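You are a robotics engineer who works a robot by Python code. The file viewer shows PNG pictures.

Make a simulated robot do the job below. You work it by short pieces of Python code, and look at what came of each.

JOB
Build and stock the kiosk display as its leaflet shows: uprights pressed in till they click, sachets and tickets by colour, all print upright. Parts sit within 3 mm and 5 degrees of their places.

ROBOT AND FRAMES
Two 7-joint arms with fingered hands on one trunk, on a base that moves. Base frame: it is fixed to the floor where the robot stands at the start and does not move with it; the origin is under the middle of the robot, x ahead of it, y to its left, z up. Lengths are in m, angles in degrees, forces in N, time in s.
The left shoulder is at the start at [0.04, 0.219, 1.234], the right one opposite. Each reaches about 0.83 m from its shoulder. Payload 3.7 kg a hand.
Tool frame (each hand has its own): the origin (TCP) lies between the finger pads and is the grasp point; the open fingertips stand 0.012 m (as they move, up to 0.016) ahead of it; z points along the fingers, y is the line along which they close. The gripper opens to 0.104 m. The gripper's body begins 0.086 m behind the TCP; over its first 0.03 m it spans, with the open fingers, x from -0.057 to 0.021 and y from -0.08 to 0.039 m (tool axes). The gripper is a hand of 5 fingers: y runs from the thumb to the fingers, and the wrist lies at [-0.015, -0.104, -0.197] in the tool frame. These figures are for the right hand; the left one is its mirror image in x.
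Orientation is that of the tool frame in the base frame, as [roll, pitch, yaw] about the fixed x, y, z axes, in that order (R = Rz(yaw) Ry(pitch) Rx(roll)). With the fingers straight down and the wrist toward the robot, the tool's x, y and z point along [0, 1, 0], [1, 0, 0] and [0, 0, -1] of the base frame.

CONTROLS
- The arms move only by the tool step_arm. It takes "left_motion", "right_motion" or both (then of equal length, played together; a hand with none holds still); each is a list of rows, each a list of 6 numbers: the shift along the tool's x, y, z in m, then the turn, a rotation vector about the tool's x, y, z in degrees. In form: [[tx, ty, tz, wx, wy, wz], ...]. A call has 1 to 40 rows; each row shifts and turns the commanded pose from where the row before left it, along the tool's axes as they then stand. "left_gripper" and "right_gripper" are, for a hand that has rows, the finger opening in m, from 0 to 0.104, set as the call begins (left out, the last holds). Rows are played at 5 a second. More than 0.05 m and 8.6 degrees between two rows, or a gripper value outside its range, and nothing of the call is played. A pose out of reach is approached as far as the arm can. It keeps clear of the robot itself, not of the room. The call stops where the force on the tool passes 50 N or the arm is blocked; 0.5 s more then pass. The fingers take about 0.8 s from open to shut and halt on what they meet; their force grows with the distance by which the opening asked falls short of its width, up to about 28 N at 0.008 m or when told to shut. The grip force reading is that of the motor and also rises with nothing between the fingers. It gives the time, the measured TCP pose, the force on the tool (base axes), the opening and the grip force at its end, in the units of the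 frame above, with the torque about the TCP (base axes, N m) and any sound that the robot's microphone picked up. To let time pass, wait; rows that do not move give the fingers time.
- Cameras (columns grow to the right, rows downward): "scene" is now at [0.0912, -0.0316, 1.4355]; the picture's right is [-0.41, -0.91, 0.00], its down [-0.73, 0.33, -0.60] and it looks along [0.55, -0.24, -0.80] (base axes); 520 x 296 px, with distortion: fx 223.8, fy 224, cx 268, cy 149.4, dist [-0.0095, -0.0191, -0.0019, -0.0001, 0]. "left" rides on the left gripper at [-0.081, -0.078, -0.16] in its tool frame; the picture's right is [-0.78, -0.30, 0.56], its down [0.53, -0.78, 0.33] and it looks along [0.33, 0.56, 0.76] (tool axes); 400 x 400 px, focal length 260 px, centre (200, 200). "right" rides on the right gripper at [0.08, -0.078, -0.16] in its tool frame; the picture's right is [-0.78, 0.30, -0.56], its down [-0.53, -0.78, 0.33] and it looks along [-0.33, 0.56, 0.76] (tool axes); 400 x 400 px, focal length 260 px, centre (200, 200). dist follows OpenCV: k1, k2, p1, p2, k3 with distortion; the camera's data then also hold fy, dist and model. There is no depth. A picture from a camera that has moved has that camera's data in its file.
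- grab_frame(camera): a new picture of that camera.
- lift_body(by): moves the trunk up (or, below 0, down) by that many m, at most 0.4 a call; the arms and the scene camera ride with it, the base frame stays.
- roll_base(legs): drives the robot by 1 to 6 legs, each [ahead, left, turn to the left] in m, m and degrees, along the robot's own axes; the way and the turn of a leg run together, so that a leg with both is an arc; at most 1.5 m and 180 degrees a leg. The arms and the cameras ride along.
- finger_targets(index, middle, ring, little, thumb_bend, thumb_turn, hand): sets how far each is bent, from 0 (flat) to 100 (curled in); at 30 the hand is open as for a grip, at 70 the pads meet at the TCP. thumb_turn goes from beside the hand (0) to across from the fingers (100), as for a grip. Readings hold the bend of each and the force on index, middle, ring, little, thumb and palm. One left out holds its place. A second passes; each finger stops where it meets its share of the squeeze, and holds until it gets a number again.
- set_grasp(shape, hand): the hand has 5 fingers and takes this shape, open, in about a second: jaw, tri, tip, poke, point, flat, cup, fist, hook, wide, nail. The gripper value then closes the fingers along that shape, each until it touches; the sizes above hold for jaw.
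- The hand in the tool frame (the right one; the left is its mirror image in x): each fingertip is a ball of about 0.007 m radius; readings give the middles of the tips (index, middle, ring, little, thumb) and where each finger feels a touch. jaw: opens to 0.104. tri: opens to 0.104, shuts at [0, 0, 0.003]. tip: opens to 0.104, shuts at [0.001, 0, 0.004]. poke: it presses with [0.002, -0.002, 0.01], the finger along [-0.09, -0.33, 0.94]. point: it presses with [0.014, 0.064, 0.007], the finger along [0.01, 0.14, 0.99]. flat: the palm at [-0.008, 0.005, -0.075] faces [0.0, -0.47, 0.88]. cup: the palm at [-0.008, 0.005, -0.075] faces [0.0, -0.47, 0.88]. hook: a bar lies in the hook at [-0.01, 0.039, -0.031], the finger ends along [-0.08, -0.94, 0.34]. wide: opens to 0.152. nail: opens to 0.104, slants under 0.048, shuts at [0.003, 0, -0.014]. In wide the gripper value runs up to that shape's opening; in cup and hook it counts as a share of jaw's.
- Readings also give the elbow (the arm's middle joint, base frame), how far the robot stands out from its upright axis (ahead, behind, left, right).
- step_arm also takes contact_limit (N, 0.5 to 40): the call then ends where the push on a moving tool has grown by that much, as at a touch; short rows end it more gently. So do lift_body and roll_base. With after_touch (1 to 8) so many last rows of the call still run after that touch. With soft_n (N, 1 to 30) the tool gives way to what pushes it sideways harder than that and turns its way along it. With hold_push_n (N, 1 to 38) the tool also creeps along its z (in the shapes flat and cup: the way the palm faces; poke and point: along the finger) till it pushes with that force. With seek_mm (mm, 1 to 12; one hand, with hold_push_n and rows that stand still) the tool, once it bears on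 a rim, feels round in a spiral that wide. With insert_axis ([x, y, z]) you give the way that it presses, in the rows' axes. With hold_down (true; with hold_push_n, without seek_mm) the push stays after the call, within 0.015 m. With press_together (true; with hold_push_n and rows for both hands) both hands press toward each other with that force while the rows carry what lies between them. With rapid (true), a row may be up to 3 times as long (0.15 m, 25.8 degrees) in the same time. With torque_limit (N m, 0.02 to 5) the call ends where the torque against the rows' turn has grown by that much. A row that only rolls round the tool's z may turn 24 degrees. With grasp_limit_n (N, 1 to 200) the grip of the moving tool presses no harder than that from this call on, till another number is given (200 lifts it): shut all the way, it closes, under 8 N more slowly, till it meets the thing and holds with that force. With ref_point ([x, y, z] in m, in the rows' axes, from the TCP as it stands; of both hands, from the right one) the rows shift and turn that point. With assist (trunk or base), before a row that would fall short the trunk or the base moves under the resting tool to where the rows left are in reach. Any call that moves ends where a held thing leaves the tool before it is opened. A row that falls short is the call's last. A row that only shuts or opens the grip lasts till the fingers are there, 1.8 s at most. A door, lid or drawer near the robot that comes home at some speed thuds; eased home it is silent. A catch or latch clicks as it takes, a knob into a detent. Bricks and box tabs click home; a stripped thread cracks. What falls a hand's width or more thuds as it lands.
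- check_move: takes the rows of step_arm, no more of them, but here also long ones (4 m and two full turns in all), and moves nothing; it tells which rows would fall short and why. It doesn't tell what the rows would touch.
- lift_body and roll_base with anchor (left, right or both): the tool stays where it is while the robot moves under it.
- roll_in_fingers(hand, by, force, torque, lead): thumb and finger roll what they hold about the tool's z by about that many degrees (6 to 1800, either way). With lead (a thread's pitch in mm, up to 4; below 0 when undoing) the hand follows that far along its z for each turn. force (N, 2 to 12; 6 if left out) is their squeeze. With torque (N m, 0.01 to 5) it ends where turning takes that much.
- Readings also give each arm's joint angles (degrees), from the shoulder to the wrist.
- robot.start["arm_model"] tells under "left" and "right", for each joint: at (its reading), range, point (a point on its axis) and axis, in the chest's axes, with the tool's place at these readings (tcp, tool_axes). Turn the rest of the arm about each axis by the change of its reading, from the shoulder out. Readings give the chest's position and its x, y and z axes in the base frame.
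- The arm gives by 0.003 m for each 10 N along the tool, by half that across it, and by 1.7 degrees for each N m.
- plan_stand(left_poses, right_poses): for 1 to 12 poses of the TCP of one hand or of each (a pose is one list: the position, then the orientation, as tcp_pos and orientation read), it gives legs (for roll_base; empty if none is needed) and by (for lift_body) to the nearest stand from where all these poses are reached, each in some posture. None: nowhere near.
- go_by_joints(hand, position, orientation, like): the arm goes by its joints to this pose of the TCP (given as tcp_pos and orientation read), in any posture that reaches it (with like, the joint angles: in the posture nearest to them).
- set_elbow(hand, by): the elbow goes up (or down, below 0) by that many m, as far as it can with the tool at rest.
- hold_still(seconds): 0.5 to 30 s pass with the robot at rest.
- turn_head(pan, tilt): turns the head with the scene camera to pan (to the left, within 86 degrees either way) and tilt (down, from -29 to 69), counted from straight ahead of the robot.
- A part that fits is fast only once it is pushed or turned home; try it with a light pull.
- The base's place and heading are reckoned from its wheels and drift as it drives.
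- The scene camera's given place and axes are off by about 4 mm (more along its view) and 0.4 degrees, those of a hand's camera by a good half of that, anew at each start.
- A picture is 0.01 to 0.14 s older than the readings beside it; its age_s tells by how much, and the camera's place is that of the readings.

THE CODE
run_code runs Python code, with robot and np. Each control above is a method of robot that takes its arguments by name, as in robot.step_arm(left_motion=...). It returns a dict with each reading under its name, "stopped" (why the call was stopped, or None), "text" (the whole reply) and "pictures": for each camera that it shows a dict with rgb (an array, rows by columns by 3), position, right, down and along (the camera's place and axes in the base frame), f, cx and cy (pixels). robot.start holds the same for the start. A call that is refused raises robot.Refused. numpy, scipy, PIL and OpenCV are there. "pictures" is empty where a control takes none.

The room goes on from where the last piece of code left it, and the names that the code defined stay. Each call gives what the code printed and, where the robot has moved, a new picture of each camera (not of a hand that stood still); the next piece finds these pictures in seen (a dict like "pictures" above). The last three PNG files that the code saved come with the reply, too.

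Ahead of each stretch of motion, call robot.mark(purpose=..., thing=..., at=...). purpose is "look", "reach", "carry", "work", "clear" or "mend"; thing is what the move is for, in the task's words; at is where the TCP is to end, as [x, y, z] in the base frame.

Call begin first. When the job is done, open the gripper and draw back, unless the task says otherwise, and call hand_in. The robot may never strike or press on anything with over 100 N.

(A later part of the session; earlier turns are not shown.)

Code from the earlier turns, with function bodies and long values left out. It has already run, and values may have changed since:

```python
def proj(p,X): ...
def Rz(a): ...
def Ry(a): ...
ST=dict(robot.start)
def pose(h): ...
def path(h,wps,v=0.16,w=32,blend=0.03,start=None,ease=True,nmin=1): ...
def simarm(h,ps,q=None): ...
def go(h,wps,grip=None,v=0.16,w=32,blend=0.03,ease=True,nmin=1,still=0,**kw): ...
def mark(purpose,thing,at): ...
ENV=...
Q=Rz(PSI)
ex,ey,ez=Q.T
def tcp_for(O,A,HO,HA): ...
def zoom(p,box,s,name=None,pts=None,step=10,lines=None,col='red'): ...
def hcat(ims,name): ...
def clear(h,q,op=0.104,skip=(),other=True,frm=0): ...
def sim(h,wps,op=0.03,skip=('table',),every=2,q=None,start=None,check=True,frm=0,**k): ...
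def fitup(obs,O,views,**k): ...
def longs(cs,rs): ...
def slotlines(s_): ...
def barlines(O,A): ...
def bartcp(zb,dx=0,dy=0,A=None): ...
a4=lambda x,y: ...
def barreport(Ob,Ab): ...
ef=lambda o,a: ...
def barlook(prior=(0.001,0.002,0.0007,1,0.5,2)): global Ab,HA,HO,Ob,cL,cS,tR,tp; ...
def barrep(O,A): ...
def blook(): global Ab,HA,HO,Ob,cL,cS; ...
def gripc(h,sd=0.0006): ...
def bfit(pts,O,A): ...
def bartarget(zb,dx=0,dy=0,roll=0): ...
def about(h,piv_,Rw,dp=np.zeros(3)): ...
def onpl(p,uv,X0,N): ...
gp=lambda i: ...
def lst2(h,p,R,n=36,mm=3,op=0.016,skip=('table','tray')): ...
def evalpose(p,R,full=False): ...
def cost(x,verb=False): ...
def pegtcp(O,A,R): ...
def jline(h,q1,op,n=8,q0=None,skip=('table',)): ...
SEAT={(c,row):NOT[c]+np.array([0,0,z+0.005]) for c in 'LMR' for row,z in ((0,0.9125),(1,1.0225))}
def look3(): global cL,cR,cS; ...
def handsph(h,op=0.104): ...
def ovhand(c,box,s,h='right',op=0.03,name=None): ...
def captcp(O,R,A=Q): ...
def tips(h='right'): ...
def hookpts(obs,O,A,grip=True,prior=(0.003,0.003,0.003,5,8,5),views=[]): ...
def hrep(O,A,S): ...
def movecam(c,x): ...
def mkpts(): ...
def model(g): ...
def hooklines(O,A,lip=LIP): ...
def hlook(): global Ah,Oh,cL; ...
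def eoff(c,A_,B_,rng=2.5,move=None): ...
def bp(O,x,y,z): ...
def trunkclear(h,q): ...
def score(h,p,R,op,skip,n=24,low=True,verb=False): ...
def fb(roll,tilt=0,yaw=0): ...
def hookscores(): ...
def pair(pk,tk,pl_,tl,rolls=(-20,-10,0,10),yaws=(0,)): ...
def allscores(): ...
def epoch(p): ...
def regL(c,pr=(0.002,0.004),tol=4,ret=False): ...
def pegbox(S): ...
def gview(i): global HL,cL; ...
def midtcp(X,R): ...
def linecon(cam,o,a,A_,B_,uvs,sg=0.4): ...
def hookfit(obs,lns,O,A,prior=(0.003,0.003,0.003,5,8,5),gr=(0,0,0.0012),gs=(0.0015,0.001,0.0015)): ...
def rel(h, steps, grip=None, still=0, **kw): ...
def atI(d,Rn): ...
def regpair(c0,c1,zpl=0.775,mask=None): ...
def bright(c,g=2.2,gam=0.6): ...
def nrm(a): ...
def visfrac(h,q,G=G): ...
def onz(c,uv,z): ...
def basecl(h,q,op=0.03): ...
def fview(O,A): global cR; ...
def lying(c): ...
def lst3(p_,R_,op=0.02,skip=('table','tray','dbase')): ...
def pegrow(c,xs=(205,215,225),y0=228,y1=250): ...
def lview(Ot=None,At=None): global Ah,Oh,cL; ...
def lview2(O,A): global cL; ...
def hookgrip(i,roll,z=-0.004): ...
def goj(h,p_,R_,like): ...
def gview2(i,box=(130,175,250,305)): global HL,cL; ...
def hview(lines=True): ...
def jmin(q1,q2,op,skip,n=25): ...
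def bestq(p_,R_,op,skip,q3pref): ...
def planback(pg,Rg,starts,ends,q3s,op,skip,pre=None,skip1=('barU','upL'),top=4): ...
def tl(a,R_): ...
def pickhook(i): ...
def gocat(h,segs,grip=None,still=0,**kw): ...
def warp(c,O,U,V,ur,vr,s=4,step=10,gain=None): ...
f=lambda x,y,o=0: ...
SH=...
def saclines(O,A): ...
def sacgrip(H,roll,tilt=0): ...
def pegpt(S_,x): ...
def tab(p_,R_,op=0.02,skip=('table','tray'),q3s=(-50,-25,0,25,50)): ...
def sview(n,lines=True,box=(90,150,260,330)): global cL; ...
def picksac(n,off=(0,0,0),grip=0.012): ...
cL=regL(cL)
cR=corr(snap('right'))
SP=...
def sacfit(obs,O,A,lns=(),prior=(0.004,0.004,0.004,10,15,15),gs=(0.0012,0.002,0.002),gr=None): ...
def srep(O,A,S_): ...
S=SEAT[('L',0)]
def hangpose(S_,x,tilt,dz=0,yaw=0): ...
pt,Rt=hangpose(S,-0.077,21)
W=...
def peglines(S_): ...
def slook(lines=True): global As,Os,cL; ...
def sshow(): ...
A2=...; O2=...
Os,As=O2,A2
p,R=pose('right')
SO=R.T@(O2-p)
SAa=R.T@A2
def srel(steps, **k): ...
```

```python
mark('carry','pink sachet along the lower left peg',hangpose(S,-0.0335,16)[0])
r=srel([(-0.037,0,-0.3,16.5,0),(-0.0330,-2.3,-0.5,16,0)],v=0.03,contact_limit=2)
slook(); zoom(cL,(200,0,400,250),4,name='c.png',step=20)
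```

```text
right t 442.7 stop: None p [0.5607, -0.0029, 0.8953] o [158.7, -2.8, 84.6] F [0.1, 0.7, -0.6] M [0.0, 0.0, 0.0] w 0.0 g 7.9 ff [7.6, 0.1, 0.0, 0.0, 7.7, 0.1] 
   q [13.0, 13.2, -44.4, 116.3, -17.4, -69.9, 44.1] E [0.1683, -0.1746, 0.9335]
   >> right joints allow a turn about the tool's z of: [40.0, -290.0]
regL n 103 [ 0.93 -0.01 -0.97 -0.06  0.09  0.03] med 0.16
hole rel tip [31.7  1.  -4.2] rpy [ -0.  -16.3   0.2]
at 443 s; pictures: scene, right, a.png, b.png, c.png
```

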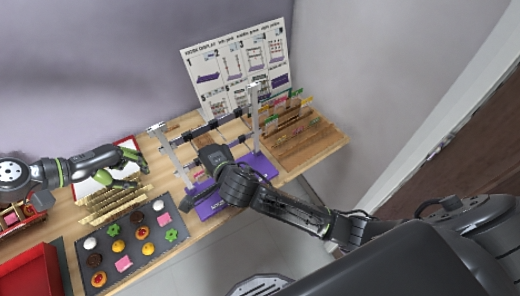

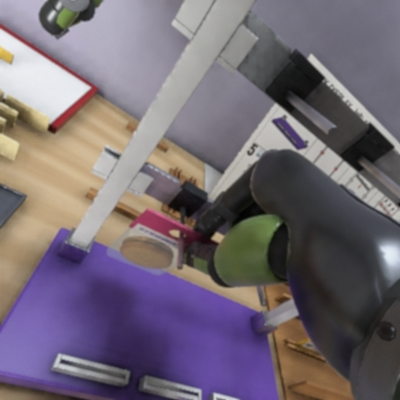

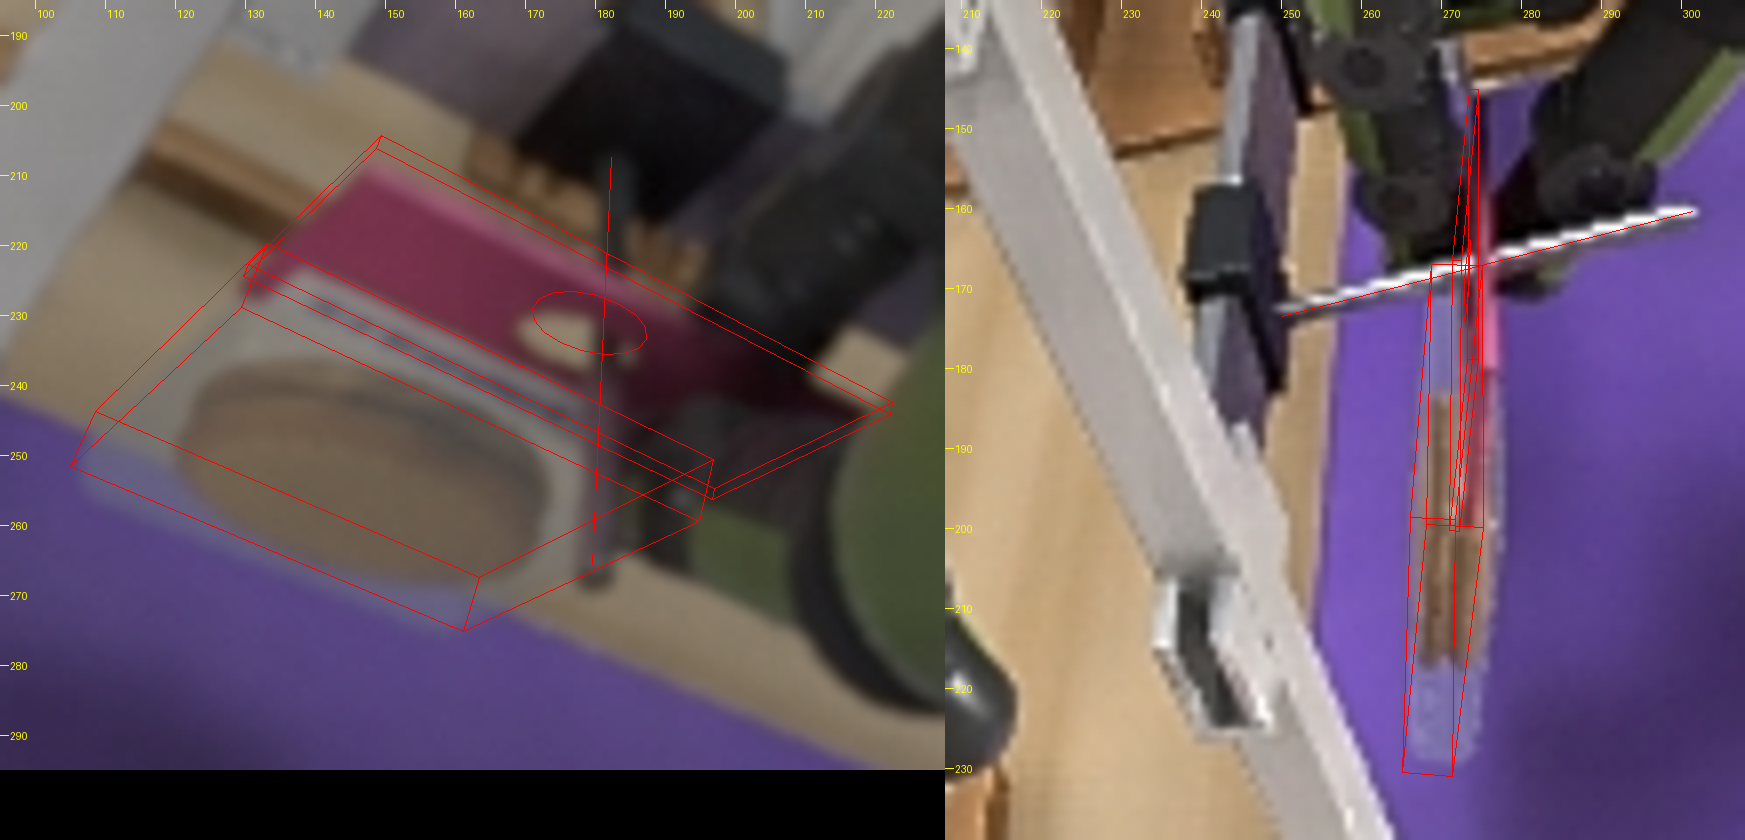

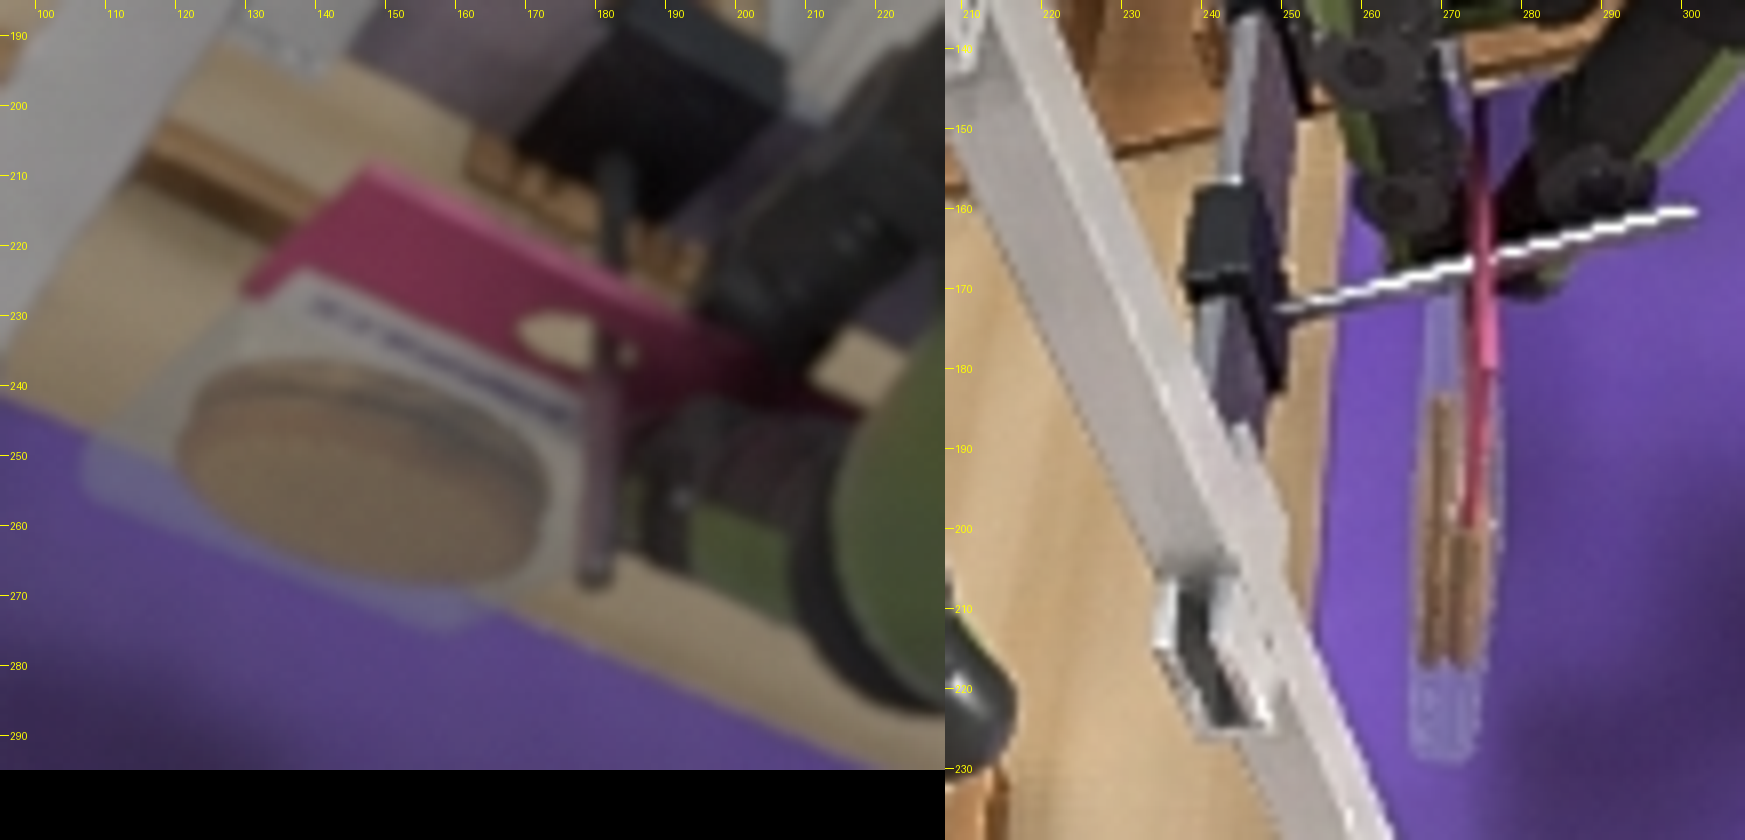

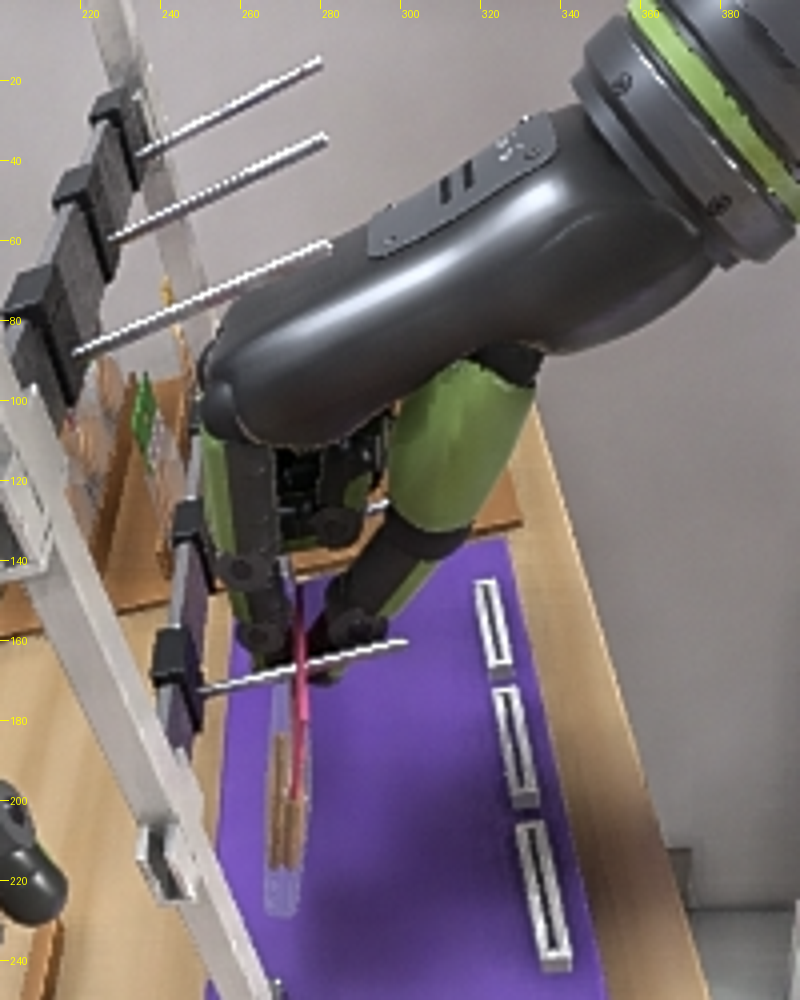

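```python
def sacrelease(dx=-2):
    p,R=pose('right'); m=lambda *v: p+Q@np.array(v)/1e3
    return gocat('right',[([(m(dx,-2,0),R)],dict(v=0.01)),([(m(dx-1,-24,0),R),(m(-55,-27,4),tl(3,R))],dict(v=0.06,blend=0.004))],grip=0.018)
p,R=pose('right'); mark('clear','pink sachet',p+Q@np.array([-0.055,-0.027,0.004]))
r=sacrelease()
def hungview(S_,x=-0.035,name='a.png'):
    global cL
    look3(); cL=regL(cL); O=pegpt(S_,x)-[0,0,0.004]; L=saclines(O,Q)+peglines(S_); u=proj(cL,O).round().astype(int); v=proj(cR,O).round().astype(int)
    hcat([zoom(bright(cR,1.3,0.85),(v[0]-70,v[1]-45,v[0]+55,v[1]+80),7,step=10,lines=L),zoom(cL,(u[0]-45,u[1]-35,u[0]+45,u[1]+70),8,step=10,lines=L)],name)
hungview(S)
```

```text
right t 446.2 stop: None p [0.5033, -0.0285, 0.8998] o [156.1, -2.9, 84.6] F [0.7, 0.3, 0.1] M [-0.01, 0.0, 0.01] w 0.0173 g 0.0 ff [0.0, 0.0, 0.0, 0.0, 0.0, 0.0] 
   q [3.4, 21.5, -43.5, 127.8, -21.4, -67.5, 46.6] E [0.1095, -0.2061, 0.9389]
   >> right joints allow a turn about the tool's z of: [50.0, -320.0]
regL n 103 [ 0.82 -0.09 -0.86 -0.04  0.09  0.04] med 0.16
at 446 s; pictures: scene, right, a.png
```

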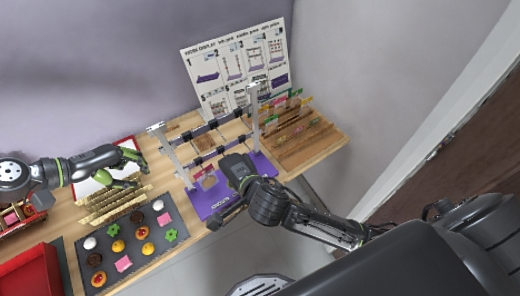

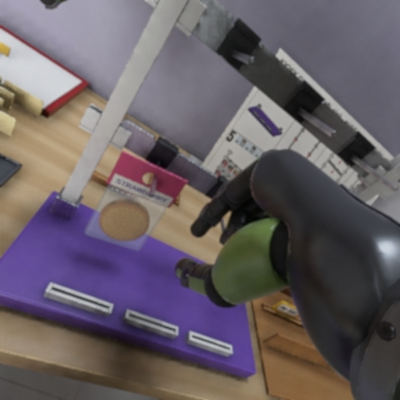

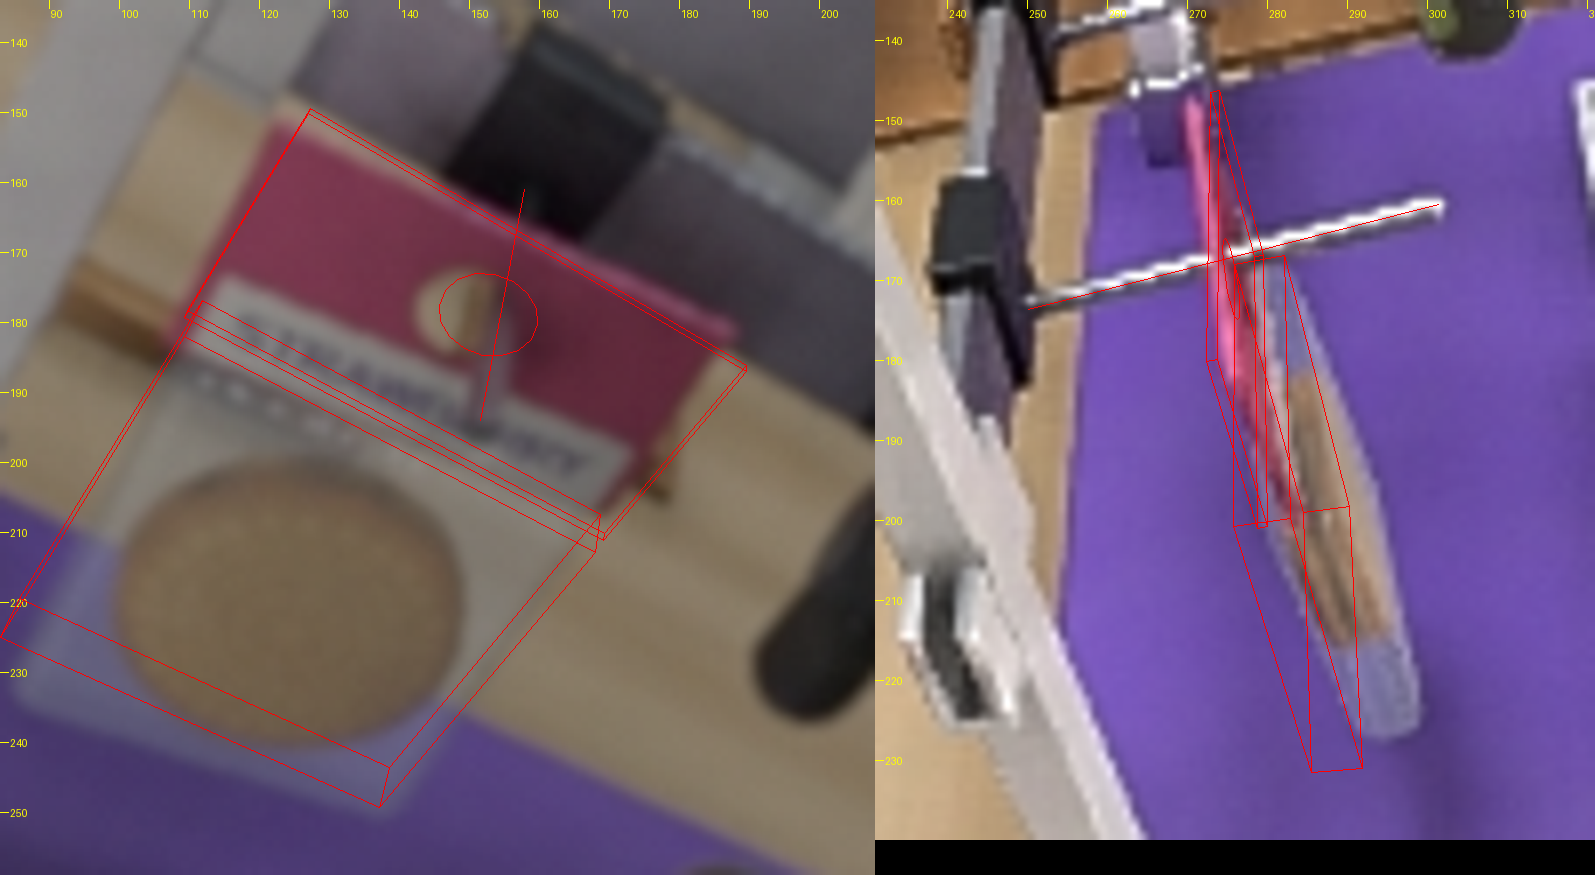

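```python
def sacbox(S_): O=pegpt(S_,-0.035); return (O+np.array([-0.008,-0.031,-0.087]),O+np.array([0.008,0.031,0.009]))
ENV['sacL0']=sacbox(SEAT[('L',0)])
p,R=pose('right')
pg,Rg=sacgrip(SH['g1'],10); pa=pg+[0,0,0.05]
W=[(np.array([0.48,-0.08,0.905]),tl(22,fb(3))),(np.array([0.49,-0.22,0.91]),tl(15,fb(8))),(np.array([0.55,-0.30,0.91]),tl(7,Rg)),(pa,Rg)]
_=sim('right',W,op=0.018,skip=('table',),v=0.15,every=2)
q1=np.array(ST['right_joint angles'])
for q3 in (-10,5,20):
    q2=bestq(pa,Rg,0.018,(),q3); print(q3,q2.round(),jmin(q1,q2,0.018,('table',)))
starts=[((x,y,0.905),tl(t,fb(5))) for x,y in [(0.48,-0.08),(0.47,-0.12),(0.48,-0.16),(0.48,-0.20)] for t in (15,22)]
b=planback(pg,Rg,starts,[(pa,Rg)],[-10,5,20],0.018,('table','tray','sachF'),skip1=(),top=8)
```

```text
16 rows: every row is in reach
   [ 0.503 -0.028  0.9  ] [  4  22 -43 128 -21 -67  47] e0.000 E [ 0.11 -0.21  0.94] (0.02, 'pegM0:0')
   [ 0.494 -0.049  0.902] [  3  27 -41 130 -16 -66  46] e0.000 E [ 0.1  -0.23  0.95] (0.009, 'pegM0:0')
   [ 0.482 -0.103  0.906] [  2  40 -34 133  -1 -60  46] e0.000 E [ 0.08 -0.29  0.99] (0.028, 'pegR0:0')
   [ 0.486 -0.161  0.908] [  3  51 -28 129  15 -52  46] e0.000 E [ 0.07 -0.34  1.03] (0.006, 'post:32')
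   [ 0.494 -0.218  0.91 ] [  6  61 -26 122  31 -43  42] e0.000 E [ 0.07 -0.37  1.08] (-0.027, 'post:32')
   [ 0.524 -0.266  0.91 ] [ 19  63 -32 109  50 -42  29] e0.000 E [ 0.1  -0.38  1.1 ] (-0.037, 'post:32')
   [ 0.566 -0.301  0.907] [ 32  57 -37  94  63 -48  14] e0.000 E [ 0.15 -0.37  1.09] (-0.03, 'post:32')
   [ 0.621 -0.308  0.898] [ 43  46 -40  77  64 -54   6] e0.000 E [ 0.22 -0.35  1.08] (-0.004, 'post:32')
   [ 0.643 -0.311  0.894] [ 48  42 -42  68  64 -56   2] e0.000 E [ 0.24 -0.34  1.08] (0.01, 'post:32')
-10 [ 39.  26.  -9.  68.  43. -71. -10.] ((-0.027, 'upR:17', np.float64(0.42)), 0.059)
5 [ 39.  18.   4.  68.  33. -76. -17.] ((-0.027, 'pegR1:22', np.float64(0.58)), 0.059)
20 [ 41.   7.  21.  68.  19. -81. -28.] ((-0.031, 'upR:15', np.float64(0.33)), 0.059)
0.018 (0.034, (0.018, 'upR:1', np.float64(0.17)), 0.122, 0.099) [ 0.47  -0.12   0.905] [ -2.  45. -31. 134.  -0. -54.  49.] [ 0.643 -0.311  0.894] [ 41.   7.  21.  68.  19. -81. -28.]
0.015 (0.034, (0.015, 'upR:1', np.float64(0.25)), 0.122, 0.098) [ 0.47  -0.12   0.905] [ -2.  45. -31. 134.  -0. -54.  49.] [ 0.643 -0.311  0.894] [ 39.  18.   4.  68.  33. -76. -17.]
0.014 (0.036, (0.014, 'upR:1', np.float64(0.17)), 0.135, 0.099) [ 0.47  -0.12   0.905] [  3.  44. -30. 134.  10. -63.  44.] [ 0.643 -0.311  0.894] [ 41.   7.  21.  68.  19. -81. -28.]
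0.013 (0.034, (0.013, 'pegR0:0', np.float64(0.08)), 0.122, 0.067) [ 0.47  -0.12   0.905] [ -2.  45. -31. 134.  -0. -54.  49.] [ 0.643 -0.311  0.894] [ 39.  26.  -9.  68.  43. -71. -10.]
0.01 (0.01, (0.01, 'post:32', np.float64(0.0)), 0.165, 0.067) [ 0.48  -0.16   0.905] [  3.  50. -27. 130.  17. -56.  43.] [ 0.643 -0.311  0.894] [ 39.  26.  -9.  68.  43. -71. -10.]
0.01 (0.01, (0.01, 'post:32', np.float64(0.0)), 0.15, 0.067) [ 0.48  -0.16   0.905] [ -2.  51. -27. 130.   6. -47.  49.] [ 0.643 -0.311  0.894] [ 39.  26.  -9.  68.  43. -71. -10.]
0.01 (0.01, (0.01, 'post:32', np.float64(0.0)), 0.165, 0.098) [ 0.48  -0.16   0.905] [  3.  50. -27. 130.  17. -56.  43.] [ 0.643 -0.311  0.894] [ 39.  18.   4.  68.  33. -76. -17.]
0.01 (0.01, (0.01, 'post:32', np.float64(0.0)), 0.15, 0.098) [ 0.48  -0.16   0.905] [ -2.  51. -27. 130.   6. -47.  49.] [ 0.643 -0.311  0.894] [ 39.  18.   4.  68.  33. -76. -17.]
at 446 s; pictures: scene
```

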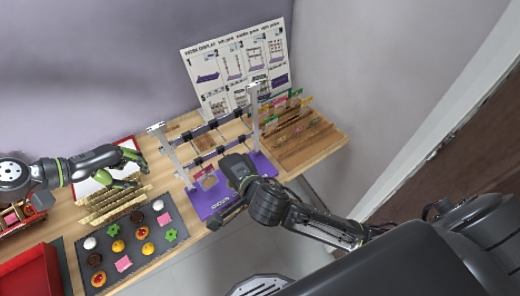

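```python
print(ENV['post'],ENV['rwall2'])
starts=[((x,y,z),tl(t,fb(r_))) for x,y,z in [(0.46,-0.06,0.905),(0.45,-0.09,0.905),(0.46,-0.10,0.905),(0.44,-0.08,0.905)] for t in (12,20) for r_ in (-5,5)]
b=planback(pg,Rg,starts,[(pa,Rg)],[10,25],0.018,('table','tray','sachF'),skip1=(),top=10)
```

```text
([-0.5, -0.6, 0], [0.28, -0.4, 2.2]) ([0.55, -0.9, 0], [1.0, -0.59, 2.5])
0.012 (0.053, (0.012, 'upR:2', np.float64(0.33)), 0.09, 0.107) [ 0.45  -0.09   0.905] [ -3.  41. -34. 138.  -4. -61.  48.] [ 0.643 -0.311  0.894] [ 39.  15.   8.  68.  29. -78. -20.]
0.012 (0.059, (0.012, 'upR:1', np.float64(0.25)), 0.076, 0.096) [ 0.44  -0.08   0.905] [ -5.  40. -35. 139.  -7. -62.  48.] [ 0.643 -0.311  0.894] [ 42.   5.  25.  68.  15. -82. -31.]
0.011 (0.053, (0.011, 'pegR0:0', np.float64(0.08)), 0.09, 0.096) [ 0.45  -0.09   0.905] [ -3.  41. -34. 138.  -4. -61.  48.] [ 0.643 -0.311  0.894] [ 42.   5.  25.  68.  15. -82. -31.]
0.009 (0.047, (0.009, 'pegR0:0', np.float64(0.08)), 0.104, 0.107) [ 0.46  -0.1    0.905] [ -2.  42. -33. 136.  -1. -59.  48.] [ 0.643 -0.311  0.894] [ 39.  15.   8.  68.  29. -78. -20.]
0.008 (0.059, (0.008, 'upR:2', np.float64(0.33)), 0.076, 0.107) [ 0.44  -0.08   0.905] [ -5.  40. -35. 139.  -7. -62.  48.] [ 0.643 -0.311  0.894] [ 39.  15.   8.  68.  29. -78. -20.]
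0.008 (0.047, (0.008, 'pegR0:0', np.float64(0.08)), 0.104, 0.096) [ 0.46  -0.1    0.905] [ -2.  42. -33. 136.  -1. -59.  48.] [ 0.643 -0.311  0.894] [ 42.   5.  25.  68.  15. -82. -31.]
0.007 (0.081, (0.007, 'pegR1:15', np.float64(0.17)), 0.066, 0.096) [ 0.45  -0.09   0.905] [ -1.  35. -39. 138. -15. -72.  43.] [ 0.643 -0.311  0.894] [ 42.   5.  25.  68.  15. -82. -31.]
0.006 (0.074, (0.006, 'upR:2', np.float64(0.25)), 0.08, 0.096) [ 0.46  -0.1    0.905] [  0.  36. -38. 137. -13. -70.  43.] [ 0.643 -0.311  0.894] [ 42.   5.  25.  68.  15. -82. -31.]
0.006 (0.088, (0.006, 'pegR1:22', np.float64(0.5)), 0.051, 0.096) [ 0.44  -0.08   0.905] [ -3.  34. -41. 139. -18. -73.  43.] [ 0.643 -0.311  0.894] [ 42.   5.  25.  68.  15. -82. -31.]
0.005 (0.064, (0.005, 'pegR1:15', np.float64(0.17)), 0.091, 0.096) [ 0.44  -0.08   0.905] [  1.  38. -34. 139.   5. -73.  43.] [ 0.643 -0.311  0.894] [ 42.   5.  25.  68.  15. -82. -31.]
at 446 s; pictures: none, as the robot has not moved
```

```python
q1=np.array(ST['right_joint angles']); res=[]
for x,y,z in [(0.45,-0.22,0.91),(0.46,-0.26,0.91),(0.44,-0.26,0.91),(0.43,-0.22,0.91),(0.48,-0.28,0.91)]:
    for t in (12,22):
        for q3 in (5,20):
            pm=np.array([x,y,z]); Rm=tl(t,fb(5))
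            try: q2=bestq(pm,Rm,0.018,(),q3)
            except ValueError: continue
            c=jmin(q1,q2,0.018,('table',),n=21)
            o=simarm('right',path('right',[(np.array([0.54,-0.305,0.91]),tl(6,Rg)),(pa,Rg)],start=(pm,Rm),v=0.15),q2)
            print((x,y),t,q2.round().astype(int),c,min(clear('right',o_[0],0.018,('table','sachF','tray')) for o_ in o),o[-1][0].round().astype(int))
```

```text
(0.45, -0.22) 12 [-11  34   5 129  36 -65  10] ((0.003, 'pegM0:0', np.float64(0.1)), 0.059) (0.026, 'post:26') [ 40  29 -15  68  48 -68  -7]
(0.45, -0.22) 12 [ -4   5  20 129  31 -83 -18] ((-0.007, 'pegM0:0', np.float64(0.15)), 0.059) (0.032, 'upR:22') [ 39  14  10  68  28 -78 -21]
(0.45, -0.22) 22 [-20  38   5 130  32 -45  13] ((0.007, 'pegM0:0', np.float64(0.1)), 0.059) (0.01, 'post:32') [ 41  33 -22  68  53 -65  -4]
(0.45, -0.22) 22 [-13   8  19 130  38 -65 -20] ((-0.004, 'pegM0:0', np.float64(0.2)), 0.059) (0.032, 'upR:22') [ 39  18   3  68  33 -76 -17]
(0.46, -0.26) 12 [-10  42   6 123  43 -59   9] ((0.001, 'pegR0:1', np.float64(0.4)), 0.059) (0.019, 'post:26') [ 40  31 -18  68  50 -67  -6]
(0.46, -0.26) 12 [ -4  17  19 123  39 -77 -13] ((-0.005, 'pegM0:0', np.float64(0.1)), 0.059) (0.032, 'upR:22') [ 39  19   2  68  34 -76 -16]
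(0.46, -0.26) 22 [-20  49   4 124  38 -38  17] ((0.004, 'pegM0:1', np.float64(0.15)), 0.059) (-0.011, 'post:32') [ 43  36 -28  68  57 -62  -2]
(0.46, -0.26) 22 [-13  20  19 124  45 -59 -15] ((-0.002, 'pegM0:0', np.float64(0.15)), 0.059) (0.032, 'upR:22') [ 39  23  -4  68  39 -73 -13]
(0.44, -0.26) 12 [-17  50   6 126  43 -52  16] ((0.006, 'pegM0:1', np.float64(0.15)), 0.059) (0.001, 'post:32') [ 42  34 -24  68  54 -64  -3]
(0.44, -0.26) 12 [ -9  21  20 126  42 -74 -10] ((-0.002, 'pegM0:0', np.float64(0.1)), 0.059) (0.032, 'upR:22') [ 39  21  -1  68  37 -74 -14]
(0.44, -0.26) 22 [-28  57   5 126  31 -31  29] ((0.002, 'post:32', np.float64(1.0)), 0.059) (-0.034, 'post:32') [ 45  39 -35  68  61 -58   1]
(0.44, -0.26) 22 [-18  24  20 126  47 -55 -13] ((0.003, 'pegM0:0', np.float64(0.1)), 0.059) (0.032, 'upR:22') [ 39  25  -8  68  42 -71 -11]
(0.43, -0.22) 12 [-16  39   6 132  36 -61  13] ((0.006, 'pegM0:0', np.float64(0.1)), 0.059) (0.019, 'post:26') [ 40  31 -18  68  50 -67  -6]
(0.43, -0.22) 12 [ -9   9  20 132  34 -80 -15] ((-0.003, 'pegM0:0', np.float64(0.15)), 0.059) (0.032, 'upR:22') [ 39  16   6  68  31 -77 -19]
(0.43, -0.22) 22 [-27  46   4 132  27 -39  24] ((0.009, 'pegM0:0', np.float64(0.1)), 0.059) (-0.016, 'post:32') [ 44  37 -30  68  58 -61  -1]
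(0.43, -0.22) 22 [-19  12  20 132  41 -61 -17] ((0.001, 'pegM0:0', np.float64(0.15)), 0.059) (0.032, 'upR:22') [ 39  21   0  68  37 -75 -15]
(0.48, -0.28) 12 [ -5  43   4 117  46 -58   7] ((-0.006, 'pegR0:1', np.float64(0.4)), 0.059) (0.018, 'post:26') [ 40  31 -18  68  50 -67  -6]
(0.48, -0.28) 12 [  2  15  21 117  38 -79 -18] ((-0.009, 'pegM0:0', np.float64(0.1)), 0.059) (0.032, 'upR:22') [ 39  17   6  68  31 -77 -18]
(0.48, -0.28) 22 [-14  46   5 119  44 -40   8] ((-0.0, 'pegM0:1', np.float64(0.15)), 0.059) (0.002, 'post:32') [ 42  34 -24  68  54 -64  -3]
(0.48, -0.28) 22 [ -7  18  21 119  46 -62 -20] ((-0.004, 'pegM0:0', np.float64(0.1)), 0.059) (0.032, 'upR:22') [ 39  21  -1  68  37 -74 -14]
at 446 s; pictures: none, as the robot has not moved
```

```python
def toTray(pa,Rg,via,op=0.018,q3=20,pm=(0.47,-0.25,0.912),name=''):
    pm=np.array(pm); Rm=tl(12,fb(5)); q2=bestq(pm,Rm,op,(),q3); q1=np.array(ST['right_joint angles'])
    c=jmin(q1,q2,op,('table',)); print(q2.round(),c)
    if c[0][0]<0.012: print('NOT CLEAR'); return False
    mark('reach',name,pa); r=goj('right',pm,Rm,q2)
    W=[(np.array(v),tl(6,Rg)) for v in via]+[(pa,Rg)]
    o=simarm('right',path('right',W,v=0.15)); c=min(clear('right',o_[0],op,('table','sachF','sachB','tray')) for o_ in o); print(c)
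    if c[0]<0.02 or r['stopped']: print('NOT CLEAR 2'); return False
    go('right',W,v=0.15); return True
mark('reach','front green sachet',pa)
r=go('right',[(np.array([0.468,-0.055,0.905]),tl(18,fb(0)))],v=0.12)
if toTray(pa,Rg,[(0.55,-0.305,0.91)],name='front green sachet'): sview('g1')
O=pegpt(S,-0.035)-[0,0,0.004]; u=proj(cL,O).round().astype(int); zoom(cL,(u[0]-45,u[1]-35,u[0]+45,u[1]+70),8,name='b.png',lines=saclines(O,Q))
```

```text
right t 447.5 stop: None p [0.469, -0.0569, 0.9041] o [161.7, -0.3, 87.8] F [-0.3, 0.5, 0.9] M [-0.02, 0.0, 0.0] w 0.0173 g 0.0 ff [0.0, 0.0, 0.0, 0.0, 0.0, 0.0] 
   q [2.7, 28.7, -40.7, 135.2, -11.2, -73.2, 41.6] E [0.0947, -0.2418, 0.953]
   >> right joints allow a turn about the tool's z of: [70.0, -310.0]
[ -0.  12.  19. 123.  35. -80. -16.] ((0.007, 'pegR0:0', np.float64(0.38)), 0.071)
NOT CLEAR
at 447 s; pictures: scene, right, b.png
```

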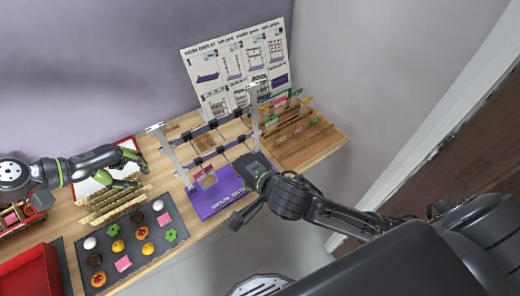

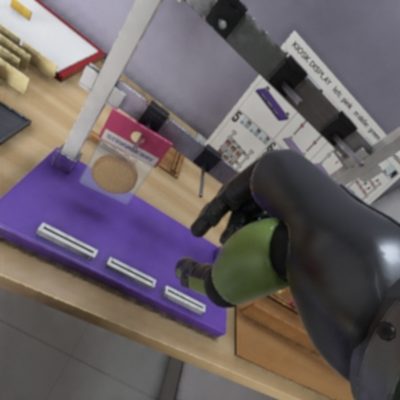

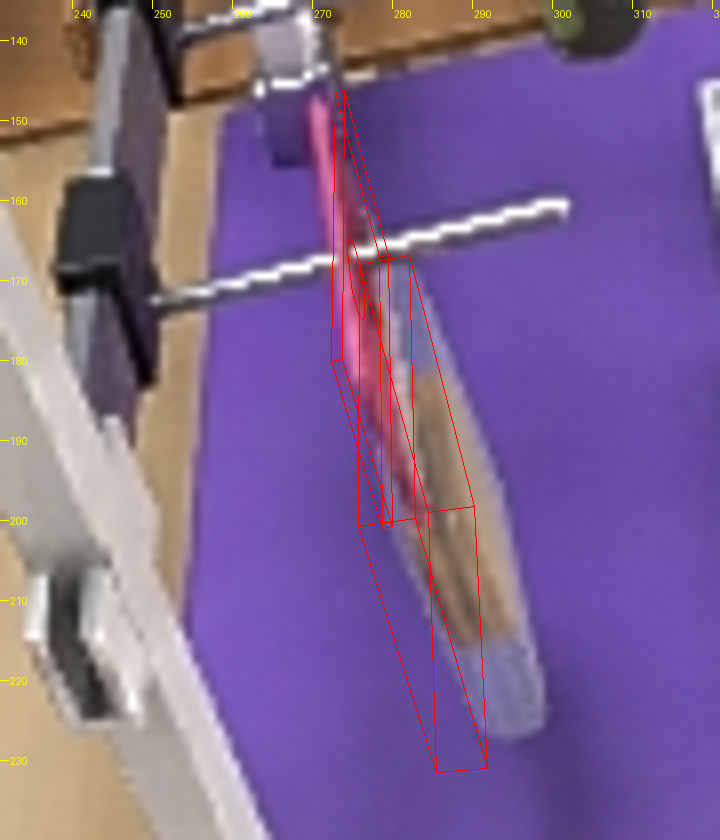

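```python
q1=np.array(ST['right_joint angles'])
for x,y,z in [(0.45,-0.25,0.91),(0.44,-0.24,0.91),(0.43,-0.24,0.91),(0.45,-0.25,0.94),(0.45,-0.25,0.88)]:
    for t in (12,):
        for q3 in (14,20):
            pm=np.array([x,y,z]); Rm=tl(t,fb(5)); q2=bestq(pm,Rm,0.018,(),q3)
            o=simarm('right',path('right',[(np.array([0.55,-0.305,0.91]),tl(6,Rg)),(pa,Rg)],start=(pm,Rm),v=0.15),q2)
            print((x,y,z),t,q2.round().astype(int),jmin(q1,q2,0.018,('table',),n=21),min(clear('right',o_[0],0.018,('table','sachF','tray'),frm=24) for o_ in o),o[-1][0].round().astype(int))
hungview(S)
```

```text
(0.45, -0.25, 0.91) 12 [ -8  24  15 126  40 -72  -5] ((0.022, 'pegR0:1', np.float64(0.4)), 0.071) (0.045, 'post:27') [ 39  23  -4  68  40 -73 -12]
(0.45, -0.25, 0.91) 12 [ -6  16  19 126  38 -78 -13] ((0.017, 'pegR0:0', np.float64(0.4)), 0.071) (0.059, 'post:27') [ 39  19   3  68  34 -76 -16]
(0.44, -0.24, 0.91) 12 [-10  23  15 128  39 -72  -5] ((0.026, 'pegR0:1', np.float64(0.4)), 0.071) (0.046, 'post:27') [ 39  23  -4  68  40 -73 -13]
(0.44, -0.24, 0.91) 12 [ -8  15  19 128  37 -78 -12] ((0.021, 'pegR0:0', np.float64(0.4)), 0.071) (0.059, 'post:27') [ 39  18   3  68  34 -76 -17]
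(0.43, -0.24, 0.91) 12 [-14  27  14 130  40 -69  -1] ((0.029, 'pegR0:1', np.float64(0.4)), 0.071) (0.039, 'post:27') [ 39  25  -8  68  42 -71 -11]
(0.43, -0.24, 0.91) 12 [-10  15  20 130  38 -78 -13] ((0.025, 'pegR0:0', np.float64(0.35)), 0.071) (0.058, 'post:27') [ 39  19   3  68  34 -76 -16]
(0.45, -0.25, 0.94) 12 [ -6  29  14 129  42 -75   1] ((0.026, 'pegR0:0', np.float64(0.35)), 0.071) (0.04, 'post:27') [ 39  25  -7  68  42 -72 -11]
(0.45, -0.25, 0.94) 12 [ -2  17  20 129  38 -84 -10] ((0.018, 'pegR0:0', np.float64(0.35)), 0.071) (0.06, 'post:27') [ 39  18   3  68  33 -76 -17]
(0.45, -0.25, 0.88) 12 [-11  23  13 122  39 -66  -8] ((0.015, 'pegR0:1', np.float64(0.4)), 0.071) (0.044, 'post:27') [ 39  23  -5  68  40 -73 -12]
(0.45, -0.25, 0.88) 12 [ -7  11  20 122  37 -74 -19] ((0.014, 'pegR0:0', np.float64(0.4)), 0.071) (0.064, 'post:27') [ 39  17   5  68  32 -77 -18]
regL n 103 [ 0.61 -0.02 -0.8  -0.06  0.06  0.05] med 0.13
at 447 s; pictures: a.png
```

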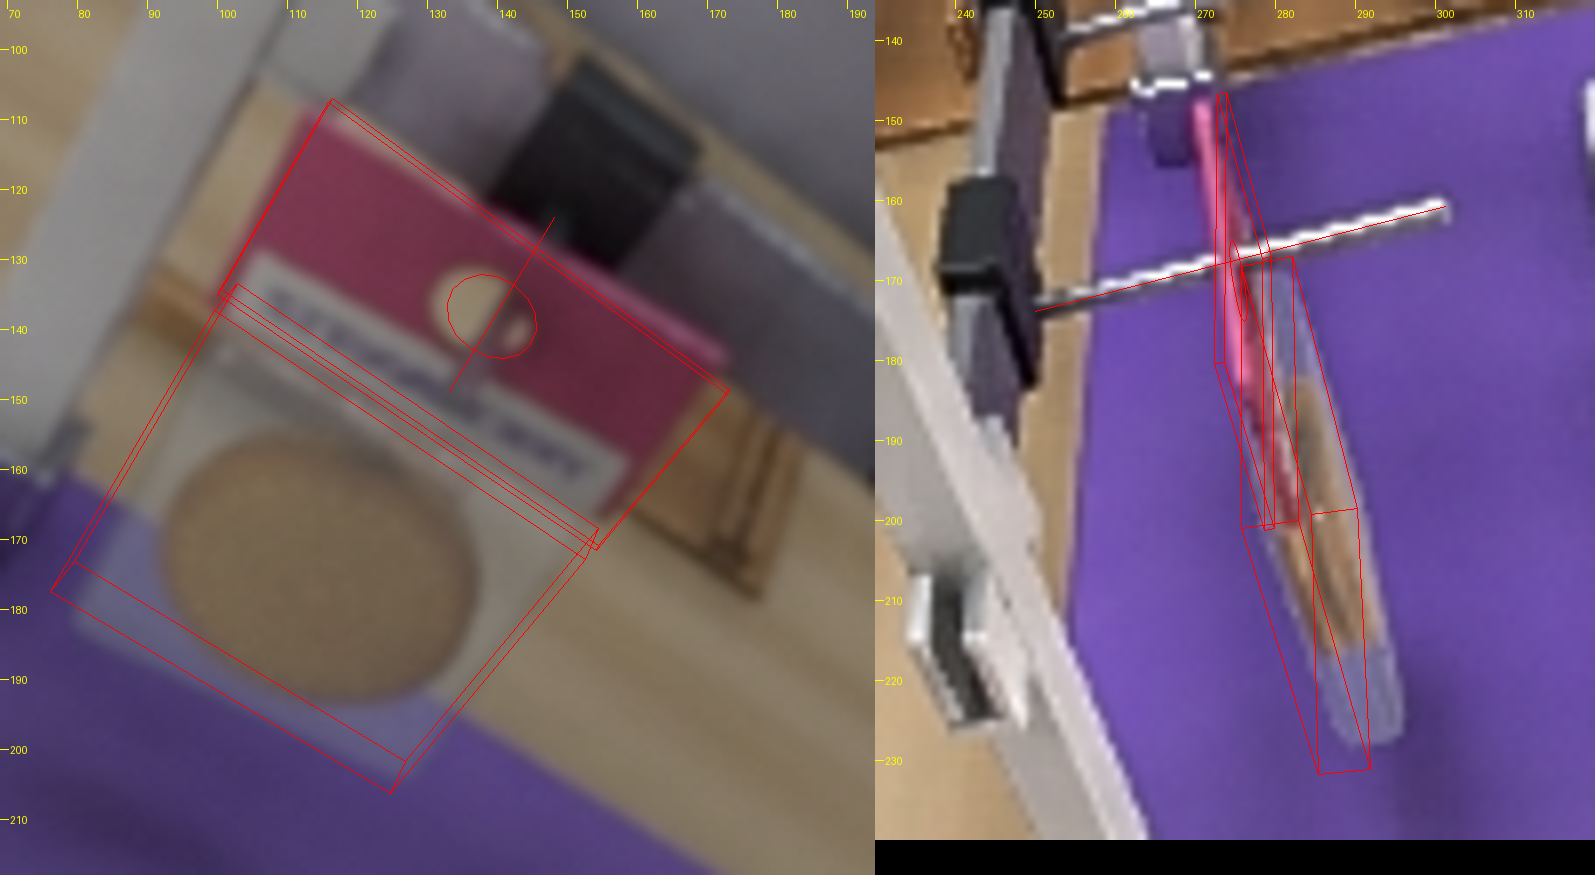

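```python
if toTray(pa,Rg,[(0.55,-0.305,0.91)],pm=(0.44,-0.24,0.91),name='front green sachet'): sview('g1')
O=pegpt(S,-0.035)-[0,0,0.004]; u=proj(cL,O).round().astype(int); zoom(cL,(u[0]-45,u[1]-35,u[0]+45,u[1]+70),8,name='b.png',lines=saclines(O,Q))
```

```text
[ -8.  15.  19. 128.  37. -78. -12.] ((0.021, 'pegR0:0', np.float64(0.38)), 0.071)
right t 449.8 stop: None p [0.4397, -0.2404, 0.9109] o [168.3, -5.1, 88.9] F [-0.2, -0.1, 0.1] M [-0.03, -0.03, 0.0] w 0.0173 g 0.1 ff [0.0, 0.0, 0.0, 0.1, 0.0, 0.0] 
   q [-8.4, 16.5, 18.4, 129.0, 37.7, -77.1, -10.4] E [0.054, -0.1867, 0.9321]
(0.032, 'upR:22')
right t 452.8 stop: None p [0.6437, -0.3135, 0.8937] o [179.7, -9.6, 88.0] F [-0.2, 0.6, -0.6] M [0.05, 0.0, 0.0] w 0.0173 g 0.1 ff [0.1, 0.0, 0.0, 0.0, 0.0, 0.1] 
   q [38.0, 19.6, 1.2, 69.6, 35.0, -75.4, -15.2] E [0.2737, -0.2488, 1.0118]
   >> right joints allow a turn about the tool's z of: [110.0, -50.0]
regL n 103 [ 0.47 -0.61  0.78 -0.05  0.03  0.05] med 0.10
[[ 17.6 -20.   42.4]
 [-15.4 -20.9  42.8]] [0.1, 0.0, 0.0, 0.0, 0.0, 0.1]
at 453 s; pictures: scene, right, a.png, b.png
```

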